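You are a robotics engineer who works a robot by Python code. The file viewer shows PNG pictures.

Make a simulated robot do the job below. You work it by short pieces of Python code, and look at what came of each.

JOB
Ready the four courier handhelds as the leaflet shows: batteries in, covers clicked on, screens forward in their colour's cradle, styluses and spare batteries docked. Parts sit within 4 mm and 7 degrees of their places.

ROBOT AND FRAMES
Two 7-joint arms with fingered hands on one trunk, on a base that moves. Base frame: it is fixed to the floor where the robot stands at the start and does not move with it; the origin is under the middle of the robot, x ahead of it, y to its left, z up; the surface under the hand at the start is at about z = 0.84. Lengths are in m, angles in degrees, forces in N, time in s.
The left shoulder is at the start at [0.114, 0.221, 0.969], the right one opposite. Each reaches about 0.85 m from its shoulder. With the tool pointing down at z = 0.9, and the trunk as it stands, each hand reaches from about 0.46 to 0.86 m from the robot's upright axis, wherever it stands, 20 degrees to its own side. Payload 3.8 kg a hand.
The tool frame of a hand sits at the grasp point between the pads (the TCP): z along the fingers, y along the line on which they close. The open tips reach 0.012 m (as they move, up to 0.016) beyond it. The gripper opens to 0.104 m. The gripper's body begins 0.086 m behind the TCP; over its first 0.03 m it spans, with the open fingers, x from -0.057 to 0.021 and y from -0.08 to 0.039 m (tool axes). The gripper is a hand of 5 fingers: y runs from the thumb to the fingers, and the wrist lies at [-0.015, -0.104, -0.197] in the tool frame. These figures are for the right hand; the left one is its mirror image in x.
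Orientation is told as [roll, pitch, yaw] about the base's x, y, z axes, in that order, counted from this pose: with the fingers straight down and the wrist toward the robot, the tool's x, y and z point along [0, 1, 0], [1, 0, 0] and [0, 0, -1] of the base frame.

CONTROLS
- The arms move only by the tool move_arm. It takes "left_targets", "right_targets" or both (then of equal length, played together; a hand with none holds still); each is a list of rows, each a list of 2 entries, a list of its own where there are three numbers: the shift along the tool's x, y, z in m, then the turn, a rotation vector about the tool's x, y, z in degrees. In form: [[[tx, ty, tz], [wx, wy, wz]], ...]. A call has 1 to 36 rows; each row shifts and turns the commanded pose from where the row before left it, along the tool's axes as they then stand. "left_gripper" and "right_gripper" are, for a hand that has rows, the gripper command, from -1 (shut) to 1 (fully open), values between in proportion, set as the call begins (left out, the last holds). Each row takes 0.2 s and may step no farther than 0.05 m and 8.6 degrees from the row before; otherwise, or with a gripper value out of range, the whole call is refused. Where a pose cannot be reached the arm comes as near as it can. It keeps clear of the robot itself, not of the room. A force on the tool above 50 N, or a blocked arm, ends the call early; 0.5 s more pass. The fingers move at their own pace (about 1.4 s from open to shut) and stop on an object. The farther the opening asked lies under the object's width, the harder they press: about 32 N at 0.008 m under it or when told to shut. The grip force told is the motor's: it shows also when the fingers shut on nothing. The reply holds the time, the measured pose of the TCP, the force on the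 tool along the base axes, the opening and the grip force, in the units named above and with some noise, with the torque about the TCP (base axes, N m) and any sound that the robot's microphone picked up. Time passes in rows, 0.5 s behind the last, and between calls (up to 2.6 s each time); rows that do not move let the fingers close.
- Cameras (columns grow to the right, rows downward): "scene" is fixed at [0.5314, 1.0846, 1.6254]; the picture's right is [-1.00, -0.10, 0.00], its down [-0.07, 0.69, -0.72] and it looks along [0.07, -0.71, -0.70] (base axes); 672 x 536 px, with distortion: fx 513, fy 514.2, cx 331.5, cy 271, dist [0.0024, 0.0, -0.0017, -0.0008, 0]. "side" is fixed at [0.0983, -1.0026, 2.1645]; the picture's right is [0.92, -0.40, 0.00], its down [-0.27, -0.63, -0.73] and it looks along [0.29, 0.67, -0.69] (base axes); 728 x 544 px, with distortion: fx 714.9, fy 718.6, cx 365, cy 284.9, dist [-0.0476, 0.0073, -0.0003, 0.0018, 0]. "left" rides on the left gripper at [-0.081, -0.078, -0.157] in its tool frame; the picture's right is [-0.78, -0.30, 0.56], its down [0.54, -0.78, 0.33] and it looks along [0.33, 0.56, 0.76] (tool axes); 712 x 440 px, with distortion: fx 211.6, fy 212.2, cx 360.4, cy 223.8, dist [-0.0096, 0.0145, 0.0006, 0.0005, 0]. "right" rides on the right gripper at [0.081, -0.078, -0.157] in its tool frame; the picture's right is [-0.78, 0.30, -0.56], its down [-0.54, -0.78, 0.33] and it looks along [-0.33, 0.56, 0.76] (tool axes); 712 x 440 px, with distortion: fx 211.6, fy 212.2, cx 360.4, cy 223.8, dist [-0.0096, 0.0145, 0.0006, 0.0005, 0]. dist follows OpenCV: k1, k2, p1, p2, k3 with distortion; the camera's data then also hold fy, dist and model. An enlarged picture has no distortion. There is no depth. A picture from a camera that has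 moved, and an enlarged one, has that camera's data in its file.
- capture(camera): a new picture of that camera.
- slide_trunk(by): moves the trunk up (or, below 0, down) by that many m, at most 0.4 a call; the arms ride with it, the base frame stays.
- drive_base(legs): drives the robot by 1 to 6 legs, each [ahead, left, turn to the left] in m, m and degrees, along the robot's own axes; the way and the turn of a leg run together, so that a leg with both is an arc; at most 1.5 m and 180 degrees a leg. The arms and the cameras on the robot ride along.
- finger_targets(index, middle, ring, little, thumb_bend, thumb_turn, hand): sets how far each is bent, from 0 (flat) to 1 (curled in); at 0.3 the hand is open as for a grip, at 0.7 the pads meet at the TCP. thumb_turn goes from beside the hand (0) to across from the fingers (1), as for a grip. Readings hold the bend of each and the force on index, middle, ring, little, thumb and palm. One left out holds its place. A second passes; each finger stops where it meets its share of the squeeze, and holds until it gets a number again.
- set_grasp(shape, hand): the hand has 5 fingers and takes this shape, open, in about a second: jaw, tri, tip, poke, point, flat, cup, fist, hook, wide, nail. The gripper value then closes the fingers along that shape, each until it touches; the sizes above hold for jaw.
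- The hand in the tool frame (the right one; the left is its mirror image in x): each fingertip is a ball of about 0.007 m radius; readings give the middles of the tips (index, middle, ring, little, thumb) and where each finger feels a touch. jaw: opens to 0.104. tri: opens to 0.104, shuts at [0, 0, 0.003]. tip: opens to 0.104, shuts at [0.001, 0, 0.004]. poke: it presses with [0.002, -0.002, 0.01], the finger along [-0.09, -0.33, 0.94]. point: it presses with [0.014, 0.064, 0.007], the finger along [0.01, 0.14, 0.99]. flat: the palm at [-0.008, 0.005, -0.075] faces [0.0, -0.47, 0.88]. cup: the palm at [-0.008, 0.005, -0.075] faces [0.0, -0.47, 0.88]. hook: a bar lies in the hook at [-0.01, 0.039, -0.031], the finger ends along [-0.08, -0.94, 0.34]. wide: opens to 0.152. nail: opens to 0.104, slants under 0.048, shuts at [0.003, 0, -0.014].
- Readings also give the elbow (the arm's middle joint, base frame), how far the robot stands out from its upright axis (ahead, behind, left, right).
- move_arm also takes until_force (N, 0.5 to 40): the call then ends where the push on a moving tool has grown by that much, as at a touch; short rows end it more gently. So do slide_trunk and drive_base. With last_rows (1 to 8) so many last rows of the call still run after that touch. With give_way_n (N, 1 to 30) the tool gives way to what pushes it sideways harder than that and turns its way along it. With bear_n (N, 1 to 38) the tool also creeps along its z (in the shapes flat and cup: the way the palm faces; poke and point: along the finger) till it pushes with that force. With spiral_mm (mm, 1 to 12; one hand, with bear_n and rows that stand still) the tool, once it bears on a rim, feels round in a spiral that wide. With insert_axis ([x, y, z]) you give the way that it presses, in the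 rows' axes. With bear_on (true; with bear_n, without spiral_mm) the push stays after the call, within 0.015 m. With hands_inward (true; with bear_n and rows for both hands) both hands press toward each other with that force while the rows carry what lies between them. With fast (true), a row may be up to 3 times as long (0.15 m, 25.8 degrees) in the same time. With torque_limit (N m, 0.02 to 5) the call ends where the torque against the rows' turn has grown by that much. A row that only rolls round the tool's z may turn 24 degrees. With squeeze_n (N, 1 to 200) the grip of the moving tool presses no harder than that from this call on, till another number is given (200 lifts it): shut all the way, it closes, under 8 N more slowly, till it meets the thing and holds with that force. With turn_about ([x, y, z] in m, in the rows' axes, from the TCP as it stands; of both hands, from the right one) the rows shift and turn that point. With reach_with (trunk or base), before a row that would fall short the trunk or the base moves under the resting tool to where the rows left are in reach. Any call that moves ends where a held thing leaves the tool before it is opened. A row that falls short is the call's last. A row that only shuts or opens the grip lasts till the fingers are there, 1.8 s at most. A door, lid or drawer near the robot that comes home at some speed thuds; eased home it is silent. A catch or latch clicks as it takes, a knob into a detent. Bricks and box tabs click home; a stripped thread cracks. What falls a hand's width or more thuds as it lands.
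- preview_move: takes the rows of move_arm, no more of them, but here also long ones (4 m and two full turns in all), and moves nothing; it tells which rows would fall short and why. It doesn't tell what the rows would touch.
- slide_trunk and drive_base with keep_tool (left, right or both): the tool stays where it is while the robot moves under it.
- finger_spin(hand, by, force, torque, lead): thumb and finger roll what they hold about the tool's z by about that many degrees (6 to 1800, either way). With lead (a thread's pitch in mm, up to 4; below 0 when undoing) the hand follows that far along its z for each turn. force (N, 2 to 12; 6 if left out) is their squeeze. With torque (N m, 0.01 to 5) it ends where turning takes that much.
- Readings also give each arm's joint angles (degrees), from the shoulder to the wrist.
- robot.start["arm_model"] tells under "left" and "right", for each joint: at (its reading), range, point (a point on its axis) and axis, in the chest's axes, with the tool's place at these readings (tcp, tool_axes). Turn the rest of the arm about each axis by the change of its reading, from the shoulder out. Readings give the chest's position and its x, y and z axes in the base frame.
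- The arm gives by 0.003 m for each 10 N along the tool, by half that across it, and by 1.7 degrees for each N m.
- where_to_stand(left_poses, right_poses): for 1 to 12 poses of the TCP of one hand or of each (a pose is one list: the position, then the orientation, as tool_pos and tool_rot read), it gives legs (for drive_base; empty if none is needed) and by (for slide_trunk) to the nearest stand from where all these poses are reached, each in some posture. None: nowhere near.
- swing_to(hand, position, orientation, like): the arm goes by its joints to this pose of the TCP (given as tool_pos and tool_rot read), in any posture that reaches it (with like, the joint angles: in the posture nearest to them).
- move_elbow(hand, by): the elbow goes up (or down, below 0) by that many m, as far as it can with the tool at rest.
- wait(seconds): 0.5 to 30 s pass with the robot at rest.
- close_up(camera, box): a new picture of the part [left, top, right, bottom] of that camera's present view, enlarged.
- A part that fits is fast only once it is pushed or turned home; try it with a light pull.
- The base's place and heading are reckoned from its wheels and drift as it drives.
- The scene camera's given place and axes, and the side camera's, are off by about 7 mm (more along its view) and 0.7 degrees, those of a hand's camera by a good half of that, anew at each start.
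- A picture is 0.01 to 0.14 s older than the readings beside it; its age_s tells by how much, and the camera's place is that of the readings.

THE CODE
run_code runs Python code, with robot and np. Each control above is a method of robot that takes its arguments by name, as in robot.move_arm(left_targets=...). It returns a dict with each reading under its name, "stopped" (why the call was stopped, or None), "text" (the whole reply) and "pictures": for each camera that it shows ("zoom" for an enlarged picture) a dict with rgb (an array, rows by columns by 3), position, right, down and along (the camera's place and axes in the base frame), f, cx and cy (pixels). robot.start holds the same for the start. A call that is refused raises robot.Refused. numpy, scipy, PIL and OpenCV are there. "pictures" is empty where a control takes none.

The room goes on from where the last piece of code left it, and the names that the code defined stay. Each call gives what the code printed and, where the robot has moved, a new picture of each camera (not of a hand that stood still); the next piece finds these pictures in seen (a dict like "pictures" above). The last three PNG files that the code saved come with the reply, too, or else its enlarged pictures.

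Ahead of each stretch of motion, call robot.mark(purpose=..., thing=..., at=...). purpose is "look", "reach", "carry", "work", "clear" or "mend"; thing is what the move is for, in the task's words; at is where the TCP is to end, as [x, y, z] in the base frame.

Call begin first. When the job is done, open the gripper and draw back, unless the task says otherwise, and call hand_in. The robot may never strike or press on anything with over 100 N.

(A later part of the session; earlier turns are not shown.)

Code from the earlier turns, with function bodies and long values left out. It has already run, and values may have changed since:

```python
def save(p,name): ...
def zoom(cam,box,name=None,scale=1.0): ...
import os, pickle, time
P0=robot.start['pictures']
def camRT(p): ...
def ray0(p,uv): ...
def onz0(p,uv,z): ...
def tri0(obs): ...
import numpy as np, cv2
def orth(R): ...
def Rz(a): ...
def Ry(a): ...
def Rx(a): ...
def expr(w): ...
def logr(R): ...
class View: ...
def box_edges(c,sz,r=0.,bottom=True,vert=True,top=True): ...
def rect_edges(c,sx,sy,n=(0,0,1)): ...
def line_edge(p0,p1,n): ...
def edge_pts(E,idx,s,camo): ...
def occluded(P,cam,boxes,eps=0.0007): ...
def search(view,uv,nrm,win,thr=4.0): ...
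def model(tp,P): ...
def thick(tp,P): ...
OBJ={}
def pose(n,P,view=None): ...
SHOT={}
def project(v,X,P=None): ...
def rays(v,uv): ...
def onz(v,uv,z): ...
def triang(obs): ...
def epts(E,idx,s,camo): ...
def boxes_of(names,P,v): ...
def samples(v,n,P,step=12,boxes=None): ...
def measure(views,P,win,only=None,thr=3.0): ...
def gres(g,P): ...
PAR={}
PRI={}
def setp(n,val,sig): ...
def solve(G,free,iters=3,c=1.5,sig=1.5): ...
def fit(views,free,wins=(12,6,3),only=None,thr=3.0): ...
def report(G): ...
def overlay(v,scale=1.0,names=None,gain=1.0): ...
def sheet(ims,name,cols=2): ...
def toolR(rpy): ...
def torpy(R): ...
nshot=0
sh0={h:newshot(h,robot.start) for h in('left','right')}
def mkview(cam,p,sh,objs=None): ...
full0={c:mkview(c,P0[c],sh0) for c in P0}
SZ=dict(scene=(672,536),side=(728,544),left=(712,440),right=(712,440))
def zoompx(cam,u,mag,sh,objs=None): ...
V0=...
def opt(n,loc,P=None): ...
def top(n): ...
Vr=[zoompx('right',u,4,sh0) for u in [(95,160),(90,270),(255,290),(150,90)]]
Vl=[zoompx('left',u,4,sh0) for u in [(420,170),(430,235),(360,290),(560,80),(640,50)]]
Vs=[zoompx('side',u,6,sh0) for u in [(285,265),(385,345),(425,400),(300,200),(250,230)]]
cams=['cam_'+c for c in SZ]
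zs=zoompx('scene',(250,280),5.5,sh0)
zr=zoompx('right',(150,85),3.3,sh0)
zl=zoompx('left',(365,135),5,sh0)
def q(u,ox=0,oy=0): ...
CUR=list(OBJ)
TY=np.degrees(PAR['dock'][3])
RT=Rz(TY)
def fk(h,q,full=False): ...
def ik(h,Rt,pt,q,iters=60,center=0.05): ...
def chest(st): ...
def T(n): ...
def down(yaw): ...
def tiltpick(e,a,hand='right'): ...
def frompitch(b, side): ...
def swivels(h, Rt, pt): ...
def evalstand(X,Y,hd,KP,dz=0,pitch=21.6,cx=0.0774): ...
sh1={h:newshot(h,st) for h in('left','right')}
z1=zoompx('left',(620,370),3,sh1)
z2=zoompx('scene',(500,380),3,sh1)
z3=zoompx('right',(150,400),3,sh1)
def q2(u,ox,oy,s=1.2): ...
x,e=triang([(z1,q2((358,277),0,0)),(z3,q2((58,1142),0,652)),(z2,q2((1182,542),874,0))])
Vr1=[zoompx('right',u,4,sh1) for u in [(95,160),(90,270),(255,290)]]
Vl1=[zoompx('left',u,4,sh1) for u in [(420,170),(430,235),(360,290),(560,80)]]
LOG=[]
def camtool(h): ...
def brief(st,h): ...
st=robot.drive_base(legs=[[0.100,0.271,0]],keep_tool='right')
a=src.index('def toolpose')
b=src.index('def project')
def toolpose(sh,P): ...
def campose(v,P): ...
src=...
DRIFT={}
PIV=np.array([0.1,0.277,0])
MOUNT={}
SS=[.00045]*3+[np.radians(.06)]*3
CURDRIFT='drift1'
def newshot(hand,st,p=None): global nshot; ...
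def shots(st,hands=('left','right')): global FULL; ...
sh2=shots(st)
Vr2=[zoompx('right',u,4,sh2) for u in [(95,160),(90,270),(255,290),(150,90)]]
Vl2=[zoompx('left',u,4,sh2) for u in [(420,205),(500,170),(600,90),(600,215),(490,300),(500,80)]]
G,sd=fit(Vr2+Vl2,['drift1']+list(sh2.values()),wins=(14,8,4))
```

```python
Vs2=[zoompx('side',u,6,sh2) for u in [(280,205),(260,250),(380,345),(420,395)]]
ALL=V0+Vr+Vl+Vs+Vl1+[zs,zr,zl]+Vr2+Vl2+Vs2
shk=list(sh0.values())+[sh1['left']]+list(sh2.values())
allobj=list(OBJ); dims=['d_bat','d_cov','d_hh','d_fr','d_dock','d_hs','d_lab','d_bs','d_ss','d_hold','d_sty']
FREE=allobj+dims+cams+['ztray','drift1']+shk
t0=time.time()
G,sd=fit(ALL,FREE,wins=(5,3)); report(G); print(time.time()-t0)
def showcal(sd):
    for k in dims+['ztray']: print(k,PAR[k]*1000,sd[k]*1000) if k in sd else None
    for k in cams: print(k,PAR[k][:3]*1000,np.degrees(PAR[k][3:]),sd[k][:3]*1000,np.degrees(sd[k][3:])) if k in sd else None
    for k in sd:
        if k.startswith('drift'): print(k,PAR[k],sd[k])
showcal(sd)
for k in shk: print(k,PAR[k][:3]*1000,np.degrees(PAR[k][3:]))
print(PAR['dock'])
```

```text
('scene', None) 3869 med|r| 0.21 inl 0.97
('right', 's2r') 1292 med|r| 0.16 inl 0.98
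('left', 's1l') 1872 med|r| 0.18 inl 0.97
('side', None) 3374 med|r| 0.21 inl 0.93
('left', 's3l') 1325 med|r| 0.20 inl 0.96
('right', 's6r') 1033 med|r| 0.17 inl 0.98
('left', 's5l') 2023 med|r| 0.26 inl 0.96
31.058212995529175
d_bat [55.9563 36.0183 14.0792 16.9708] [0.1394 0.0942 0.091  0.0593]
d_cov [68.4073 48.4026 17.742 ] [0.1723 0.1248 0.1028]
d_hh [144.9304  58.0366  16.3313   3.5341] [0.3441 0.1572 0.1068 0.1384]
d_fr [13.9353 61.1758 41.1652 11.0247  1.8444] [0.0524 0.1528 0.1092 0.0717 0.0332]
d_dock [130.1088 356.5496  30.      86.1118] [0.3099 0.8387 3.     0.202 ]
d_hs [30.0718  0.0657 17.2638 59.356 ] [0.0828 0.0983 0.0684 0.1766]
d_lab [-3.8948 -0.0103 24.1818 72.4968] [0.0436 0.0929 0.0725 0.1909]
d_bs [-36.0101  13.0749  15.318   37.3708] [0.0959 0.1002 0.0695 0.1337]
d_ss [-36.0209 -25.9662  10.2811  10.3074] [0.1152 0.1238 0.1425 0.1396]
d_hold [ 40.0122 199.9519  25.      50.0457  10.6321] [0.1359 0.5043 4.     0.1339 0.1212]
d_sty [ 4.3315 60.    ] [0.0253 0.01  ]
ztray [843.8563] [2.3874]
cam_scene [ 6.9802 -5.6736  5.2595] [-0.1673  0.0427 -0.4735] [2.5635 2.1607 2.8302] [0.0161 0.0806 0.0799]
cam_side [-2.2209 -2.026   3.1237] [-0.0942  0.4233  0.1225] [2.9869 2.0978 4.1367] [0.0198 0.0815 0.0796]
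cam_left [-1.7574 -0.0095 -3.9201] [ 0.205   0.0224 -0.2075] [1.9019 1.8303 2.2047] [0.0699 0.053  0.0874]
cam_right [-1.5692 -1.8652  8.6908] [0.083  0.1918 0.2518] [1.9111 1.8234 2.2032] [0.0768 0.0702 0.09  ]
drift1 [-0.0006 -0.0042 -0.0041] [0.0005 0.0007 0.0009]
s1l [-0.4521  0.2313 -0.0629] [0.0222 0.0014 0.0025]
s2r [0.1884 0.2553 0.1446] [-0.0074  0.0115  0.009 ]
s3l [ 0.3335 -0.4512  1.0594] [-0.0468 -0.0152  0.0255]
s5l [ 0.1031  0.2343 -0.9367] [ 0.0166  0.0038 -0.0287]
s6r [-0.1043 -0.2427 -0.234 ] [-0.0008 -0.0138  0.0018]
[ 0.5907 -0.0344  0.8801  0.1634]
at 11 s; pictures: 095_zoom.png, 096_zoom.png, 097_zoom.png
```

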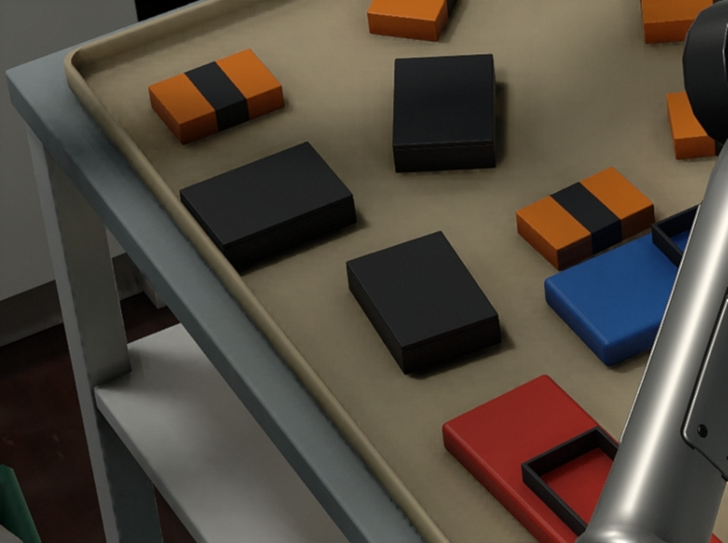

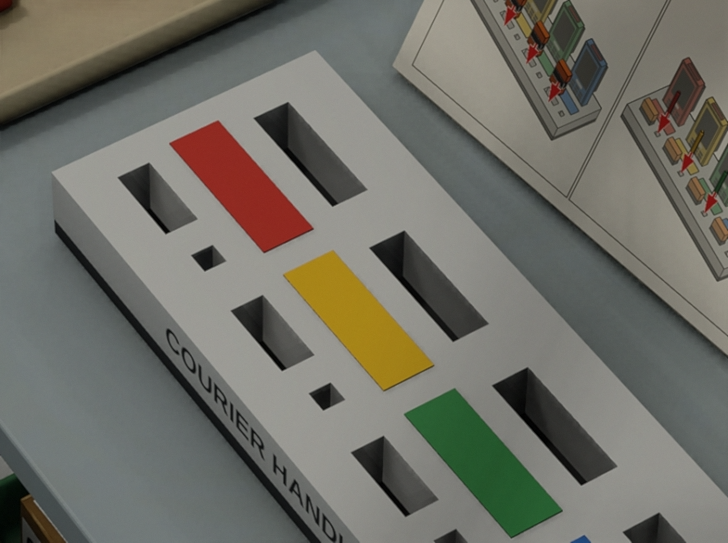

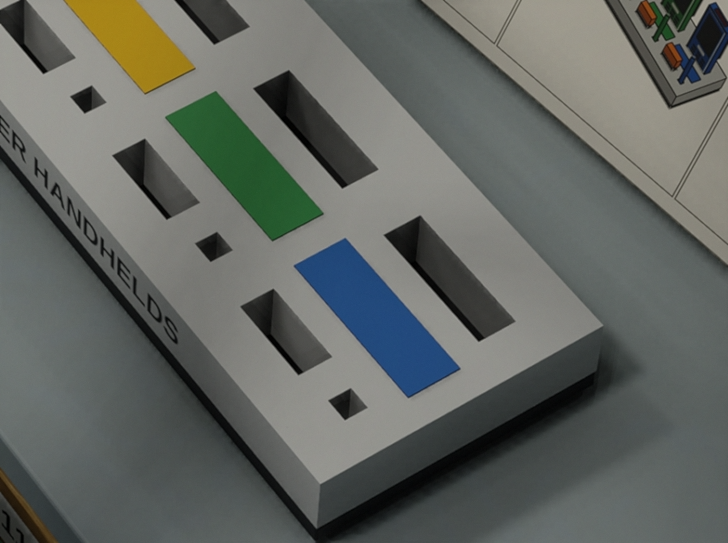

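```python
def tipsw(st,h,sh):
    R,t=toolpose(sh[h],PAR); return np.array(st[h+'_fingertips'])@R.T+t
def drawtips(im,v,X,scale=1.0,r=0.007):
    Rc,tc=campose(v,PAR)
    for x in X:
        d=x-tc; d/=np.linalg.norm(d); a=np.cross(d,[0,0,1.]); a/=np.linalg.norm(a); b=np.cross(d,a)
        th=np.linspace(0,2*np.pi,24,endpoint=False); U=project(v,x+r*(np.cos(th)[:,None]*a+np.sin(th)[:,None]*b))
        for u in U:
            if abs(u).max()<5000: cv2.circle(im,tuple(np.round(((u+.5)*scale-.5)*16).astype(int)),16,(255,0,255),-1,cv2.LINE_AA,4)
    return im
FULLF={c:full0[c] for c in('scene','side')}
def zoomat(cam,X,mag,sh,objs=None):
    v=FULL[cam] if cam in('left','right') else FULLF[cam]
    return zoompx(cam,project(v,X)[0],mag,sh,objs)
XL=tipsw(st,'left',sh2);XR=tipsw(st,'right',sh2)
vs=[(zoomat('left',XL[0],6,sh2),XL),(zoomat('left',XL[4],6,sh2),XL),(zoomat('right',XR[0],6,sh2),XR),(zoomat('right',XR[4],6,sh2),XR),(zoomat('side',XL[[0,4]].mean(0)+[0,0,.07],5,sh2),XL),(zoomat('scene',XL[[0,4]].mean(0)+[0,-.03,.06],3.5,sh2),XL)]
sheet([drawtips(overlay(v,1.1,names=['dock'],gain=1.8),v,X,1.1) for v,X in vs],'a.png')
```

```text
at 11 s; pictures: a.png
```

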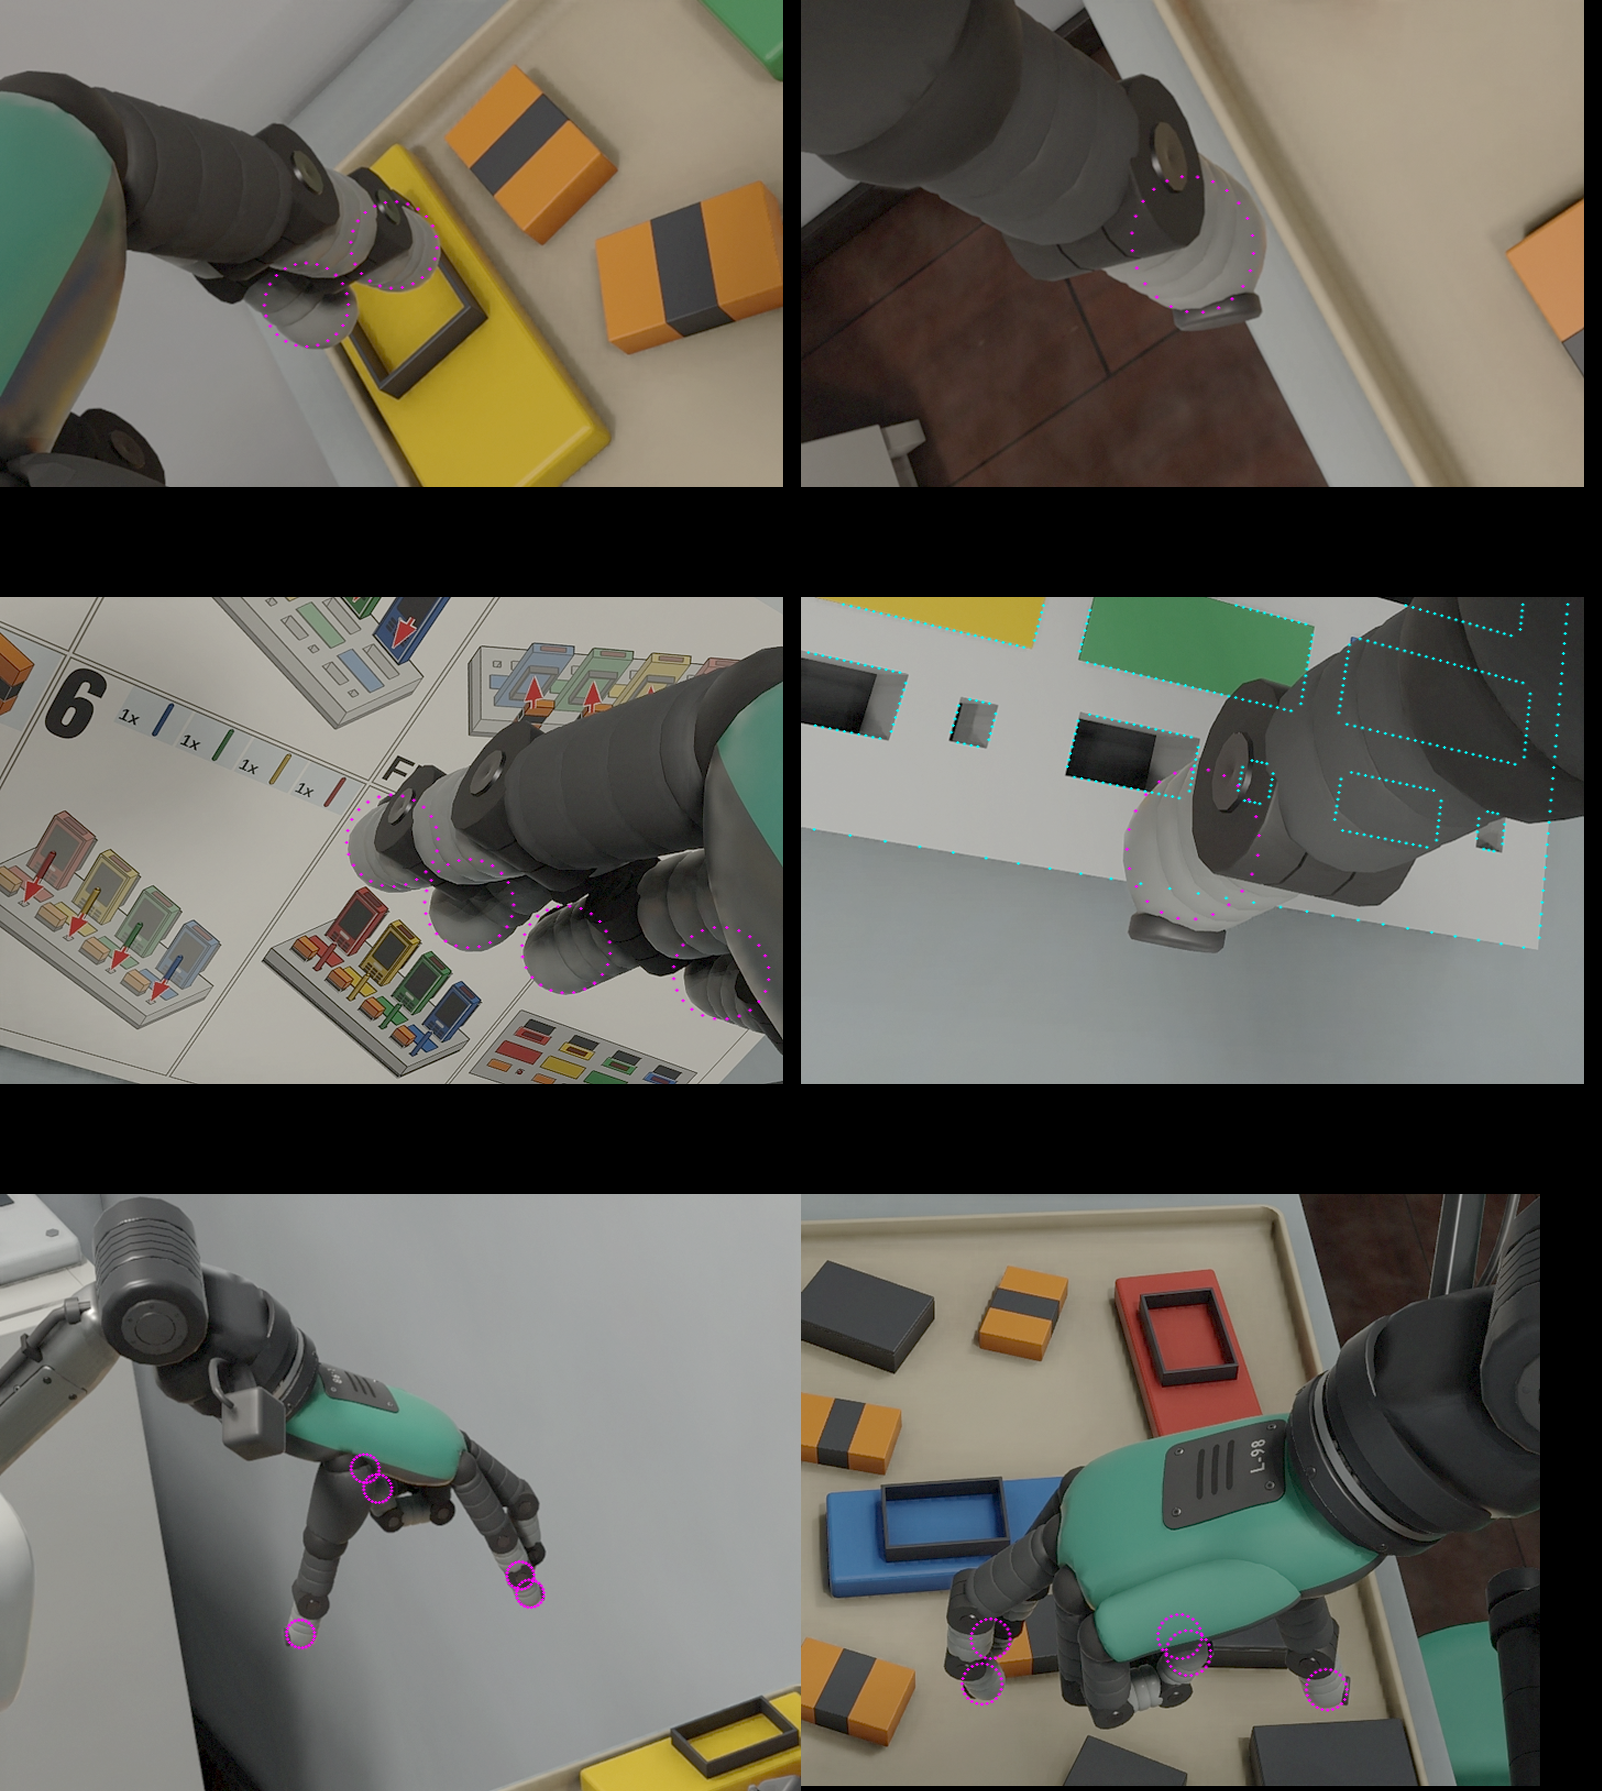

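```python
open('/workdir/mot.py','w').write(r'''
def rd(st,h):
    R=toolR(st[h+'_tool_rot']); t=np.array(st[h+'_tool_pos'],float); e=PAR[CURDRIFT]; Q=Rz(np.degrees(e[2]))
    return Q@R,Q@(t-PIV)+PIV+np.array([e[0],e[1],0])
def toodo(t):
    e=PAR[CURDRIFT]; Q=Rz(np.degrees(e[2])); return Q.T@(np.asarray(t)-PIV-np.array([e[0],e[1],0]))+PIV
def mark(purpose,thing,t): robot.mark(purpose=purpose,thing=thing,at=[round(float(a),4) for a in toodo(t)])
def W(X,Y,z): return RT@np.array([X,Y,z],float)
UP=np.array([0,0,1.])
def slerp(A,B,s): return A@expr(s*logr(A.T@B))
def dense(wps,blend=0.05):
    out=[wps[0]]; n=len(wps)
    def lin(a,b,s): return (slerp(a[0],b[0],s),a[1]+s*(b[1]-a[1]))
    def ln(a,b): return max(np.linalg.norm(a[1]-b[1]),0.33*np.linalg.norm(logr(a[0].T@b[0])),1e-9)
    last=wps[0]
    for i in range(1,n):
        if i<n-1:
            bl=blend[i-1] if hasattr(blend,'__len__') else blend
            f0=min(bl/ln(wps[i-1],wps[i]),0.5 if i>1 else 0.8); f1=min(bl/ln(wps[i],wps[i+1]),0.5 if i<n-2 else 0.8)
            a=lin(wps[i-1],wps[i],1-f0); b=lin(wps[i],wps[i+1],f1)
            out+=[lin(last,a,s) for s in np.linspace(0,1,25)[1:]]
            out+=[lin(lin(a,wps[i],s),lin(wps[i],b,s),s) for s in np.linspace(0,1,25)[1:]]; last=b
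        else: out+=[lin(last,wps[i],s) for s in np.linspace(0,1,25)[1:]]
    return out
def timed(D,v=0.042,w=7.5,n=None,ease=(2.5,3.0)):
    ds=[max(np.linalg.norm(b[1]-a[1])/v,np.degrees(np.linalg.norm(logr(a[0].T@b[0])))/w) for a,b in zip(D,D[1:])]
    S=np.r_[0,np.cumsum(ds)]; L=S[-1]
    def prof(n):
        k=np.arange(n)+.5; return np.minimum(1,np.minimum((k+.3)/ease[0],(n-k+.1)/ease[1]))
    m=1
    while prof(m).sum()<L: m+=1
    n=max(m,n or 0); p=prof(n); s=np.cumsum(p)/p.sum()*L; out=[]
    for x in s:
        i=int(np.clip(np.searchsorted(S,x),1,len(S)-1)); f=np.clip((x-S[i-1])/max(S[i]-S[i-1],1e-12),0,1)
        out.append((slerp(D[i-1][0],D[i][0],f),D[i-1][1]+f*(D[i][1]-D[i-1][1])))
    out[-1]=D[-1]; return out
def torows(p0,poses):
    rows=[];R,t=p0
    for R2,t2 in poses:
        rows.append([[float(a) for a in R.T@(t2-t)],[float(a) for a in np.degrees(logr(R.T@R2))]]); R,t=R2,t2
    return rows
def gval(w): return float(np.clip(w/0.052-1,-1,1))
def mkplan(left=None,right=None,blend=0.05,v=0.042,w=7.5,n=None,hold=0,lead=0):
    wp={h:x for h,x in(('left',left),('right',right)) if x is not None}
    D={h:dense([NOW[h]]+list(x),blend[h] if isinstance(blend,dict) else blend) for h,x in wp.items()}
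    n=max([len(timed(d,v,w)) for d in D.values()]+[n or 0])
    return {h:[NOW[h]]*lead+timed(d,v,w,n)+[d[-1]]*hold for h,d in D.items()}
def prev(pl):
    return robot.preview_move(**{h+'_targets':torows(NOW[h],p) for h,p in pl.items()})['text']
def run(pl,**kw):
    global st
    st=robot.move_arm(**{h+'_targets':torows(NOW[h],p) for h,p in pl.items()},**kw)
    for h,p in pl.items():
        R,t=rd(st,h); d=t-p[-1][1]; a=np.degrees(logr(R@p[-1][0].T))
        print(f"[{h} {len(p)} rows t={st['clock']}] stop={st['stopped']} dev(mm)={np.round(d*1000,1)} {np.round(a,1)} F={st[h+'_contact_force']} w={st[h+'_width']} ff={st[h+'_finger forces']} q={np.round(st[h+'_joint angles']).astype(int).tolist()} el={np.round(np.array(st[h+'_elbow'])@RT,2)}")
        NOW[h]=(R,t) if (st['stopped'] or np.linalg.norm(d)>0.004 or np.linalg.norm(a)>1.5 or any(k in kw for k in('bear_n','give_way_n','until_force'))) else p[-1]
    known=('clock','left_','right_','trunk travel','robot x','stands out','chest ')
    for l in st['text'].split('\n'):
        if not l.startswith(known): print('   >',l)
    return st
def go(left=None,right=None,blend=0.05,v=0.042,w=7.5,n=None,hold=0,lead=0,**kw):
    return run(mkplan(left,right,blend,v,w,n,hold,lead),**kw)
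def grip(h,g,**kw): return run({h:[NOW[h]]},**{h+'_gripper':g},**kw)
def yawof(n):
    R,t=pose(n,PAR); return np.degrees(np.arctan2(R[1,0],R[0,0]))
def near(a,ref,per=180): return (a-ref+per/2)%per-per/2+ref
''')
exec(open('/workdir/mot.py').read())
NOW={h:toolpose(sh2[h],PAR) for h in('left','right')}
ZT=PAR['ztray'][0]
yb=near(yawof('b3')+90,TY); tb=opt('b3',(0,0,0)); Rg=down(yb); tg=np.r_[tb[:2],ZT+0.0105+0.006]
pl=mkplan(left=[(slerp(NOW['left'][0],Rg,.85),tg+.09*UP),(Rg,tg+.035*UP)])
print(prev(pl))
mark('reach','battery',tg)
run(pl,left_gripper=gval(0.052)); print(st['left_fingertips'])
```

```text
every row is in reach
left fingertips at the last pose, as now bent (base frame): [[0.574, 0.671, 0.892], [0.585, 0.685, 0.891], [0.539, 0.735, 0.95], [0.544, 0.746, 0.956], [0.482, 0.745, 0.893]]
[left 8 rows t=12.8] stop=None dev(mm)=[ 0.2 -1.5 -0.6] [-0.2  0.1  0.1] F=[0.4, -0.6, 0.8] w=0.0507 ff=[0.1, 0.0, 0.0, 0.0, 0.0, 0.0] q=[-1, 47, 23, 101, 73, -80, -40] el=[0.26 0.69 1.01]
   > left joints allow a turn about the tool's z of: [150.0, -120.0]
[[-0.0092, 0.033, 0.0034], [0.0087, 0.0332, 0.0037], [0.0256, -0.0062, -0.0549], [0.0364, -0.0076, -0.0619], [0.0009, -0.0337, 0.0035]]
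at 13 s; pictures: scene, left, side
```

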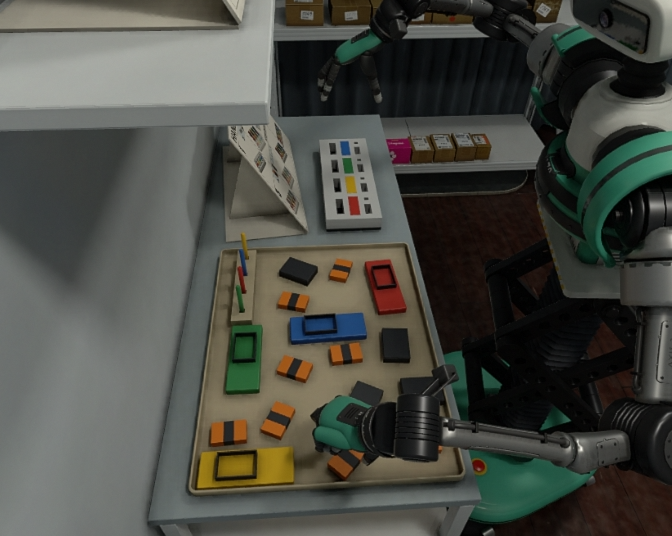

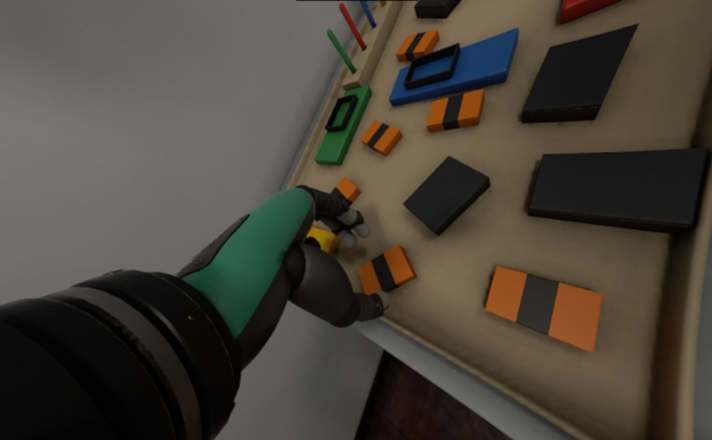

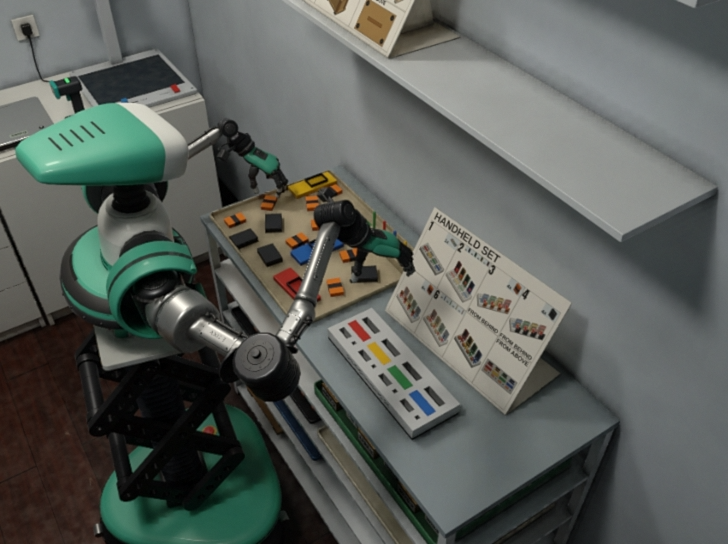

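```python
GALL=list(G); SHK=list(shk)
def inview(h,X,mg=25):
    v=FULL[h]; Rc,tc=campose(v,PAR); Xc=(X-tc)@Rc; u=project(v,X)[0]
    return Xc[2]>0.05 and mg<u[0]<712-mg and mg<u[1]<440-mg
HANDPOLY=np.array([(0,305),(130,272),(180,268),(250,210),(295,185),(320,195),(315,245),(330,270),(300,300),(245,365),(220,440),(0,440)],float)
def handmask(v,st,h,sh):
    H,Wd=v.rgb.shape[:2]; m=np.zeros((H,Wd),np.uint8); Rt,tt=toolpose(sh[h],PAR); Rc,tc=campose(v,PAR)
    tips=np.array(st[h+'_fingertips']); sx=-1 if h=='left' else 1
    def ball(x,r):
        Xc=(Rt@x+tt-tc)@Rc
        if Xc[2]<0.03: return
        u=v.pix(Xc[None])[0]; rr=v.f*r/Xc[2]*np.linalg.norm(Xc)/Xc[2]
        if abs(u).max()<4000 and rr<2000: cv2.circle(m,(int(u[0]),int(u[1])),int(rr),1,-1)
    def cap(a,b,ra,rb):
        for s in np.linspace(0,1,10): ball(a+s*(b-a),ra+s*(rb-ra))
    th=tips[4]; base=np.array([sx*0.004,-0.040,-0.085]); cap(th,th+0.45*(base-th),0.0075,0.012); cap(th+0.45*(base-th),base,0.013,0.02)
    for i in range(4):
        kb=np.array([sx*(0.012-0.019*i),0.025,-0.072]); mid=(tips[i]+kb)/2; L=np.linalg.norm(tips[i]-kb); bow=np.sqrt(max(0.043**2-(L/2)**2,0))
        d=(tips[i]-kb)/L; o=np.array([0,d[2],-d[1]]); mid=mid+o*bow
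        cap(tips[i],mid,0.0075,0.011); cap(mid,kb,0.011,0.013)
    if v.cam==h:
        poly=HANDPOLY.copy()
        if h=='right': poly[:,0]=2*360.4-poly[:,0]
        f=FULL[h]; pp=np.concatenate([np.linspace(poly[i],poly[(i+1)%len(poly)],6) for i in range(len(poly))]); U=v.pix(f.dirs(pp))
        cv2.fillPoly(m,[np.clip(U,-20000,20000).astype(np.int32)],1)
    return m>0
def cover_zooms(h,sh,pts,mag,objs):
    W_,H_=SZ[h]; U=[project(FULL[h],x)[0] for x in pts if inview(h,x)]; out=[];C=[]
    for u in U:
        if any(abs(u[0]-c[0])<W_/mag*.36 and abs(u[1]-c[1])<H_/mag*.3 for c in C): continue
        C.append(u); v=zoompx(h,u,mag,sh,objs); v.mask=handmask(v,st,h,sh); out.append(v)
    return out
def locate(h,first=(),nmax=7,mag=4,keep=True,show=True,extra=(),wins=(16,9,5,3)):
    global sh
    sh=shots(st); Rt,tt=toolpose(sh[h],PAR); cam=campose(FULL[h],PAR)[1]
    ref=[n for n in CUR if OBJ[n]['mode']!='held']
    pts=[(x if not isinstance(x,str) else pose(x,PAR)[1]) for x in first]
    cand=[pose(n,PAR)[1] for n in ref if OBJ[n]['tp'] not in('sty','dock')]+[opt('dock',(0,y,0)) for y in(.13,.04,-.04,-.13)]
    pts+=sorted([c for c in cand if np.linalg.norm(c-cam)<0.55],key=lambda c:np.linalg.norm(c-cam))
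    V=cover_zooms(h,sh,pts,mag,CUR)[:nmax]
    setp(sh[h],np.zeros(6),[.002]*3+[np.radians(.3)]*3)
    g,sd=fit(V,[sh[h]]+list(extra),wins=wins,only=ref); r=np.concatenate([x['r'] for x in g]); d=PAR[sh[h]].copy()
    PRI[sh[h]]=(np.zeros(6),np.array(SS))
    R,t=toolpose(sh[h],PAR)
    print(f'locate {h}: n={len(r)} med={np.median(abs(r)):.2f} inl={(abs(r)<1.2).mean():.2f} vis-read={np.round(d[:3]*1000,2)} {np.round(np.degrees(d[3:]),2)} sd={np.round(sd[sh[h]][:3]*1000,2)} vis-cmd={np.round((t-NOW[h][1])*1000,2)} {np.round(np.degrees(logr(R@NOW[h][0].T)),2)}')
    if keep: GALL.extend(g); SHK.append(sh[h])
    NOW[h]=(R,t)
    return V
def recal(iters=2,dimsfree=False):
    used={g['n'] for g in GALL if OBJ[g['n']]['mode']!='held'}
    sd=solve(GALL,list(used)+(dims if dimsfree else [])+cams+['ztray']+sorted(set(DRIFT.values()))+SHK,iters=iters,c=1.2); showcal(sd); return sd
def show(V,name='a.png',scale=1.0,gain=1.5,names=None,tips=None):
    ims=[]
    for v in V:
        im=overlay(v,scale,names=names,gain=gain)
        if tips: im=drawtips(im,v,tipsw(st,tips,v.tools),scale)
        ims.append(im)
    sheet(ims,name,cols=2 if len(ims)>1 else 1)
V=locate('left',first=['b3']); 
sd=recal(); NOW['left']=toolpose(sh['left'],PAR)
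show(V[:2],tips='left')
```

```text
locate left: n=1246 med=0.31 inl=0.90 vis-read=[0.23 0.18 0.14] [ 0.03 -0.08 -0.04] sd=[0.04 0.03 0.08] vis-cmd=[ 0.61 -1.55 -0.38] [-0.18  0.11  0.13]
ztray [843.9093] [2.1411]
cam_scene [ 7.5006 -5.421   5.1549] [-0.1626  0.0287 -0.4793] [1.6916 1.6814 1.658 ] [0.015  0.0778 0.0768]
cam_side [-2.184  -2.1746  3.3478] [-0.0945  0.4115  0.1152] [2.7775 1.75   1.7163] [0.0185 0.0782 0.0761]
cam_left [-1.9925  0.2972 -3.993 ] [ 0.1995  0.0381 -0.2283] [1.4295 1.0971 1.7758] [0.0645 0.048  0.0824]
cam_right [-1.8289 -1.8858  8.4354] [0.0805 0.1904 0.2428] [1.4451 1.1642 1.8407] [0.0752 0.0674 0.0875]
drift1 [-0.0006 -0.0043 -0.0039] [0.0005 0.0005 0.0008]
at 13 s; pictures: a.png
```

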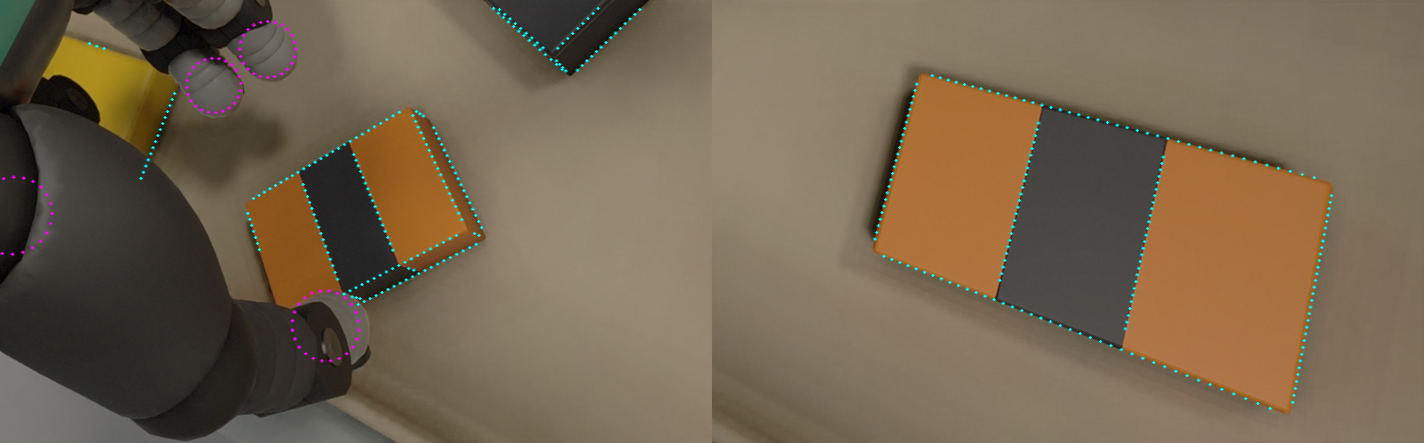

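```python
ZT=PAR['ztray'][0]; yb=near(yawof('b3')+90,TY); tb=opt('b3',(0,0,0)); Rg=down(yb); tg=np.r_[tb[:2],ZT+0.0132]
go(left=[(Rg,tg)],v=0.016)
grip('left',-1,squeeze_n=12); print(st['left_fingertips'],st['left_grasp_force'],[ (k,v) for k,v in st.items() if 'touch' in k])
CUR.remove('b3')
V=locate('left',first=[tb])
OBJ['b3h']=dict(tp='bat',mode='held',hand='left'); R,t=pose('b3',PAR); Rt,tt=NOW['left']; OBJ['b3h']['R0']=Rt.T@R; setp('b3h',np.r_[Rt.T@(t-tt),0,0,0],[.003]*3+[.1]*3)
v=zoomat('left',tb,6,sh,CUR+['b3h']); v.mask=handmask(v,st,'left',sh); vs=zoomat('scene',tb,6,sh,CUR+['b3h']); vd=zoomat('side',tb,6,sh,CUR+['b3h'])
print(PAR['b3h']*1000)
g,sd=fit([v],['b3h'],wins=(12,6,3),only=['b3h']); report(g); print(PAR['b3h'][:3]*1000,np.degrees(PAR['b3h'][3:]),sd['b3h']*1000)
show([v,vs,vd],tips='left')
```

```text
[left 5 rows t=14.2] stop=None dev(mm)=[-0.7  0.5  0.3] [ 0.3  0.1 -0.3] F=[0.1, 0.5, -0.1] w=0.0507 ff=[0.0, 0.0, 0.0, 0.0, 0.1, 0.0] q=[-2, 45, 21, 98, 71, -76, -44] el=[0.25 0.68 1.  ]
   > left joints allow a turn about the tool's z of: [140.0, -260.0]
[left 1 rows t=15.5] stop=None dev(mm)=[-0.6  0.6 -0.1] [ 0.4  0.1 -0.3] F=[1.1, 0.3, 0.1] w=0.0306 ff=[4.3, 4.2, 0.0, 0.1, 8.6, 0.0] q=[-2, 45, 21, 98, 71, -76, -44] el=[0.25 0.68 1.  ]
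   > left joints allow a turn about the tool's z of: [140.0, -260.0]
[[-0.0082, 0.0238, 0.0036], [0.0091, 0.0232, 0.0038], [0.0246, -0.0066, -0.057], [0.036, -0.0081, -0.0646], [0.0008, -0.024, 0.0023]] 12.0 [('left_touch', [[-0.0083, 0.0183, 0.0039], [0.0082, 0.0188, 0.0041], None, None, [-0.0002, -0.0183, 0.003]])]
locate left: n=1103 med=0.29 inl=0.90 vis-read=[ 0.35 -0.28 -0.2 ] [ 0.03 -0.05  0.  ] sd=[0.02 0.03 0.08] vis-cmd=[ 0.07  0.4  -0.03] [ 0.38  0.16 -0.2 ]
[-0.3953  0.2074  6.1328  0.      0.      0.    ]
('left', 's9l') 105 med|r| 0.13 inl 0.93
[-0.4293 -1.8407  5.911 ] [ 0.7439 -0.32    0.1711] [0.1254 0.1569 0.3171 9.0879 6.3869 3.5924]
at 15 s; pictures: scene, left, side, a.png
```

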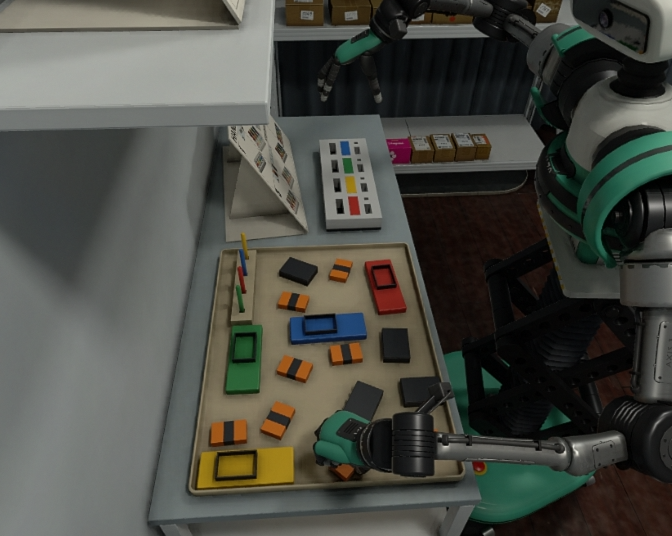

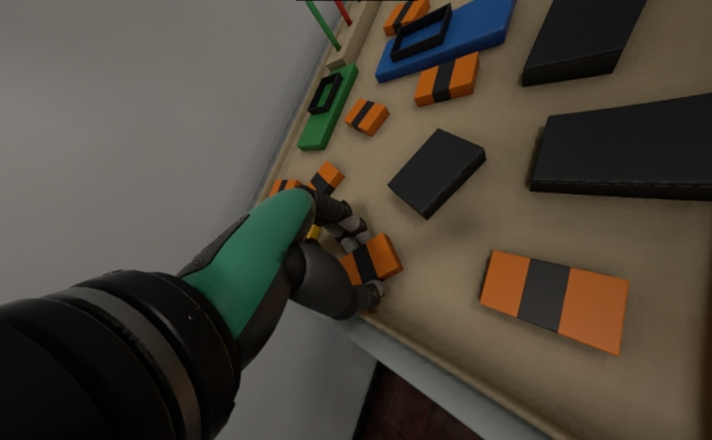

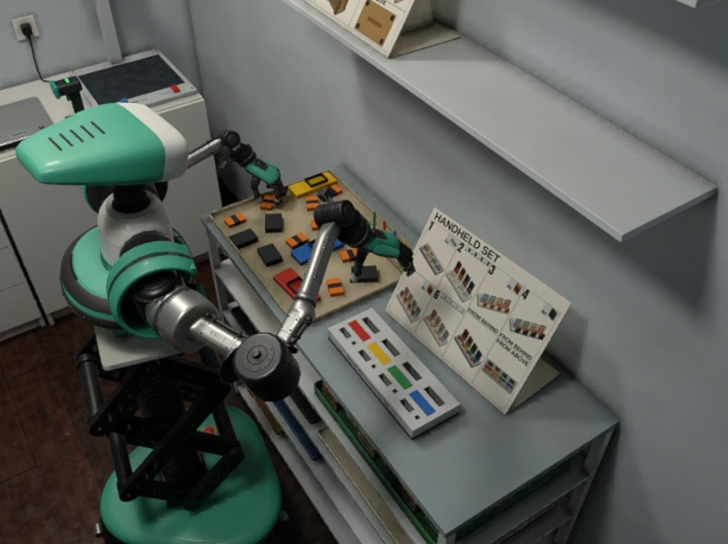

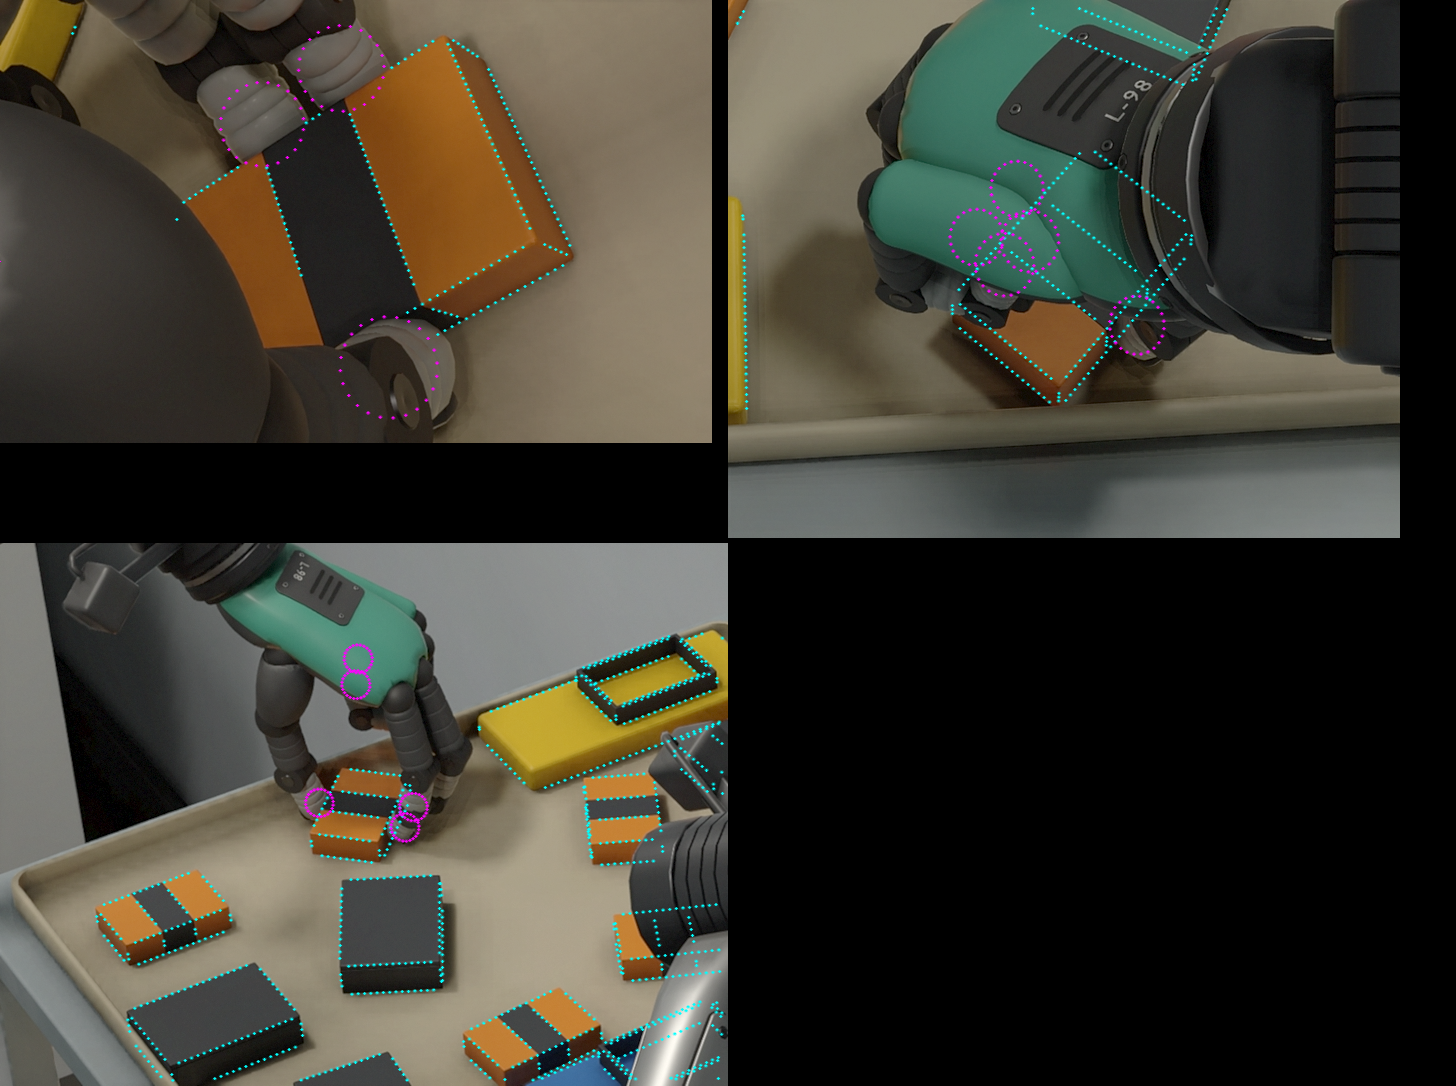

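```python
HELDCAL=[]
def touchy(h):
    T_=st[h+'_touch']; f=[p[1] for p in T_[:4] if p is not None]; return (np.mean(f)+T_[4][1])/2
def addheld(n,g,h):
    m,s=PRI[n]; m=PAR[n].copy(); m[1]=touchy(h); PRI[n]=(m,np.array([.005,.0003,.005,.1,.1,.1])); GALL.extend(g); HELDCAL.append(n)
def recal(iters=2,dimsfree=False):
    global ZT
    used={g['n'] for g in GALL}
    sd=solve(GALL,list(used)+(dims if dimsfree else [])+cams+['ztray']+sorted(set(DRIFT.values()))+SHK,iters=iters,c=1.2); showcal(sd); ZT=PAR['ztray'][0]; return sd
addheld('b3h',g,'left'); recal(); NOW['left']=toolpose(sh['left'],PAR); print(PAR['b3h']*1000)
def inhand(n): return OBJ[n]['R0']@expr(PAR[n][3:]),PAR[n][:3].copy()
def toolfor(n,Ro,to):
    Rh,th=inhand(n); Rt=Ro@Rh.T; return Rt,to-Rt@th
def objnow(n):
    Rh,th=inhand(n); Rt,tt=NOW[OBJ[n]['hand']]; return Rt@Rh,tt+Rt@th
def frametarget(n,hh,zc,tyaw):
    # pose of held part n centred on the frame of hh, centre zc above the handheld's back; tool yaw nearest tyaw
    Rh,th=pose(hh,PAR); to=th+Rh@np.array([PAR['d_fr'][0],0,PAR['d_hh'][2]/2+zc])
    best=min((Rh@Rz(a) for a in(0,180)),key=lambda Ro:np.linalg.norm(logr(toolfor(n,Ro,to)[0].T@down(tyaw))))
    return best,to
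Ro,to=frametarget('b3h','green',0.011+0.007+0.005,TY); Rt,tt=toolfor('b3h',Ro,to)
R0_,t0_=NOW['left']
pl=mkplan(left=[(R0_,t0_+.06*UP),(Rt,tt+.035*UP),(Rt,tt)],blend=[.035,.03])
print(prev(pl))
mark('carry','battery',tt-0.010*UP)
run(pl)
def seeheld(n,others=('scene','side'),wins=(10,5,3),mag=6,pt=(0,0,0)):
    h=OBJ[n]['hand']; R,t=objnow(n); t=t+R@np.array(pt); VV=[]
    for c in (h,)+tuple(others):
        v=zoomat(c,t,mag,sh,CUR+[n]); v.mask=handmask(v,st,h,sh); VV.append(v)
    PRI[n]=(PAR[n].copy(),np.array([.002]*3+[.05]*3)); b=PAR[n].copy()
    g,sd=fit(VV,[n],wins=wins,only=[n]); report(g)
    print('in hand',np.round(PAR[n][:3]*1000,2),np.round(np.degrees(PAR[n][3:]),2),'sd',np.round(sd[n][:3]*1000,2),np.round(np.degrees(sd[n][3:]),2),'change',np.round((PAR[n]-b)[:3]*1000,2),np.round(np.degrees((PAR[n]-b)[3:]),2))
    return VV,g
def err(n,Ro,to):
    R,t=objnow(n); print('part-target in target axes: mm',np.round(Ro.T@(t-to)*1000,2),'deg',np.round(np.degrees(logr(Ro.T@R)),2))
V=locate('left',first=[to])
OBJ['b3h2']=dict(OBJ['b3h']); setp('b3h2',PAR['b3h'].copy(),1)
VV,g=seeheld('b3h2',others=('scene',)); err('b3h2',Ro,to); show(VV)
```

```text
ztray [843.6962] [1.9656]
cam_scene [ 5.5708 -5.2122  5.4444] [-0.1599  0.0499 -0.4535] [1.3402 1.5429 1.4995] [0.0149 0.0762 0.0751]
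cam_side [-1.6186 -2.5655  4.1275] [-0.0964  0.4346  0.1407] [2.7457 1.6154 1.5684] [0.0183 0.0766 0.0746]
cam_left [-2.6899 -0.6495 -2.7062] [ 0.2171  0.0612 -0.2102] [1.2852 0.8701 1.5402] [0.0618 0.0449 0.0799]
cam_right [-1.6291 -2.8922  9.3187] [0.0605 0.203  0.2625] [1.3203 1.0123 1.6377] [0.0745 0.067  0.0865]
drift1 [-0.0004 -0.0039 -0.004 ] [0.0005 0.0005 0.0007]
[ 0.0001 -0.0889  6.3383 11.1759 -4.0737  1.5126]
every row is in reach
left fingertips at the last pose, as now bent (base frame): [[0.761, 0.523, 0.888], [0.758, 0.54, 0.887], [0.726, 0.551, 0.948], [0.723, 0.562, 0.955], [0.714, 0.524, 0.888]]
[left 11 rows t=18.2] stop=None dev(mm)=[-1.4  1.1  1.6] [-0.3 -0.1 -0.3] F=[-0.3, -0.5, -1.2] w=0.0303 ff=[6.0, 6.0, 0.1, 0.1, 11.8, 0.0] q=[42, 23, -21, 82, 18, -76, 25] el=[0.42 0.54 1.  ]
   > left joints allow a turn about the tool's z of: [90.0, -90.0]
locate left: n=1022 med=0.32 inl=0.94 vis-read=[-0.56 -0.81  0.54] [-0.06  0.01 -0.05] sd=[0.04 0.02 0.06] vis-cmd=[-1.95  0.12  2.68] [-0.35 -0.11 -0.15]
('left', 's11l') 99 med|r| 0.19 inl 0.80
('scene', None) 42 med|r| 0.27 inl 0.90
in hand [-0.17 -0.36  6.57] [ 0.88 -0.02  0.43] sd [0.07 0.07 0.11] [0.47 0.33 0.17] change [-0.17 -0.27  0.23] [0.24 0.22 0.34]
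part-target in target axes: mm [0.22 2.18 2.46] deg [0.19 0.58 0.19]
at 18 s; pictures: scene, left, side, a.png
```

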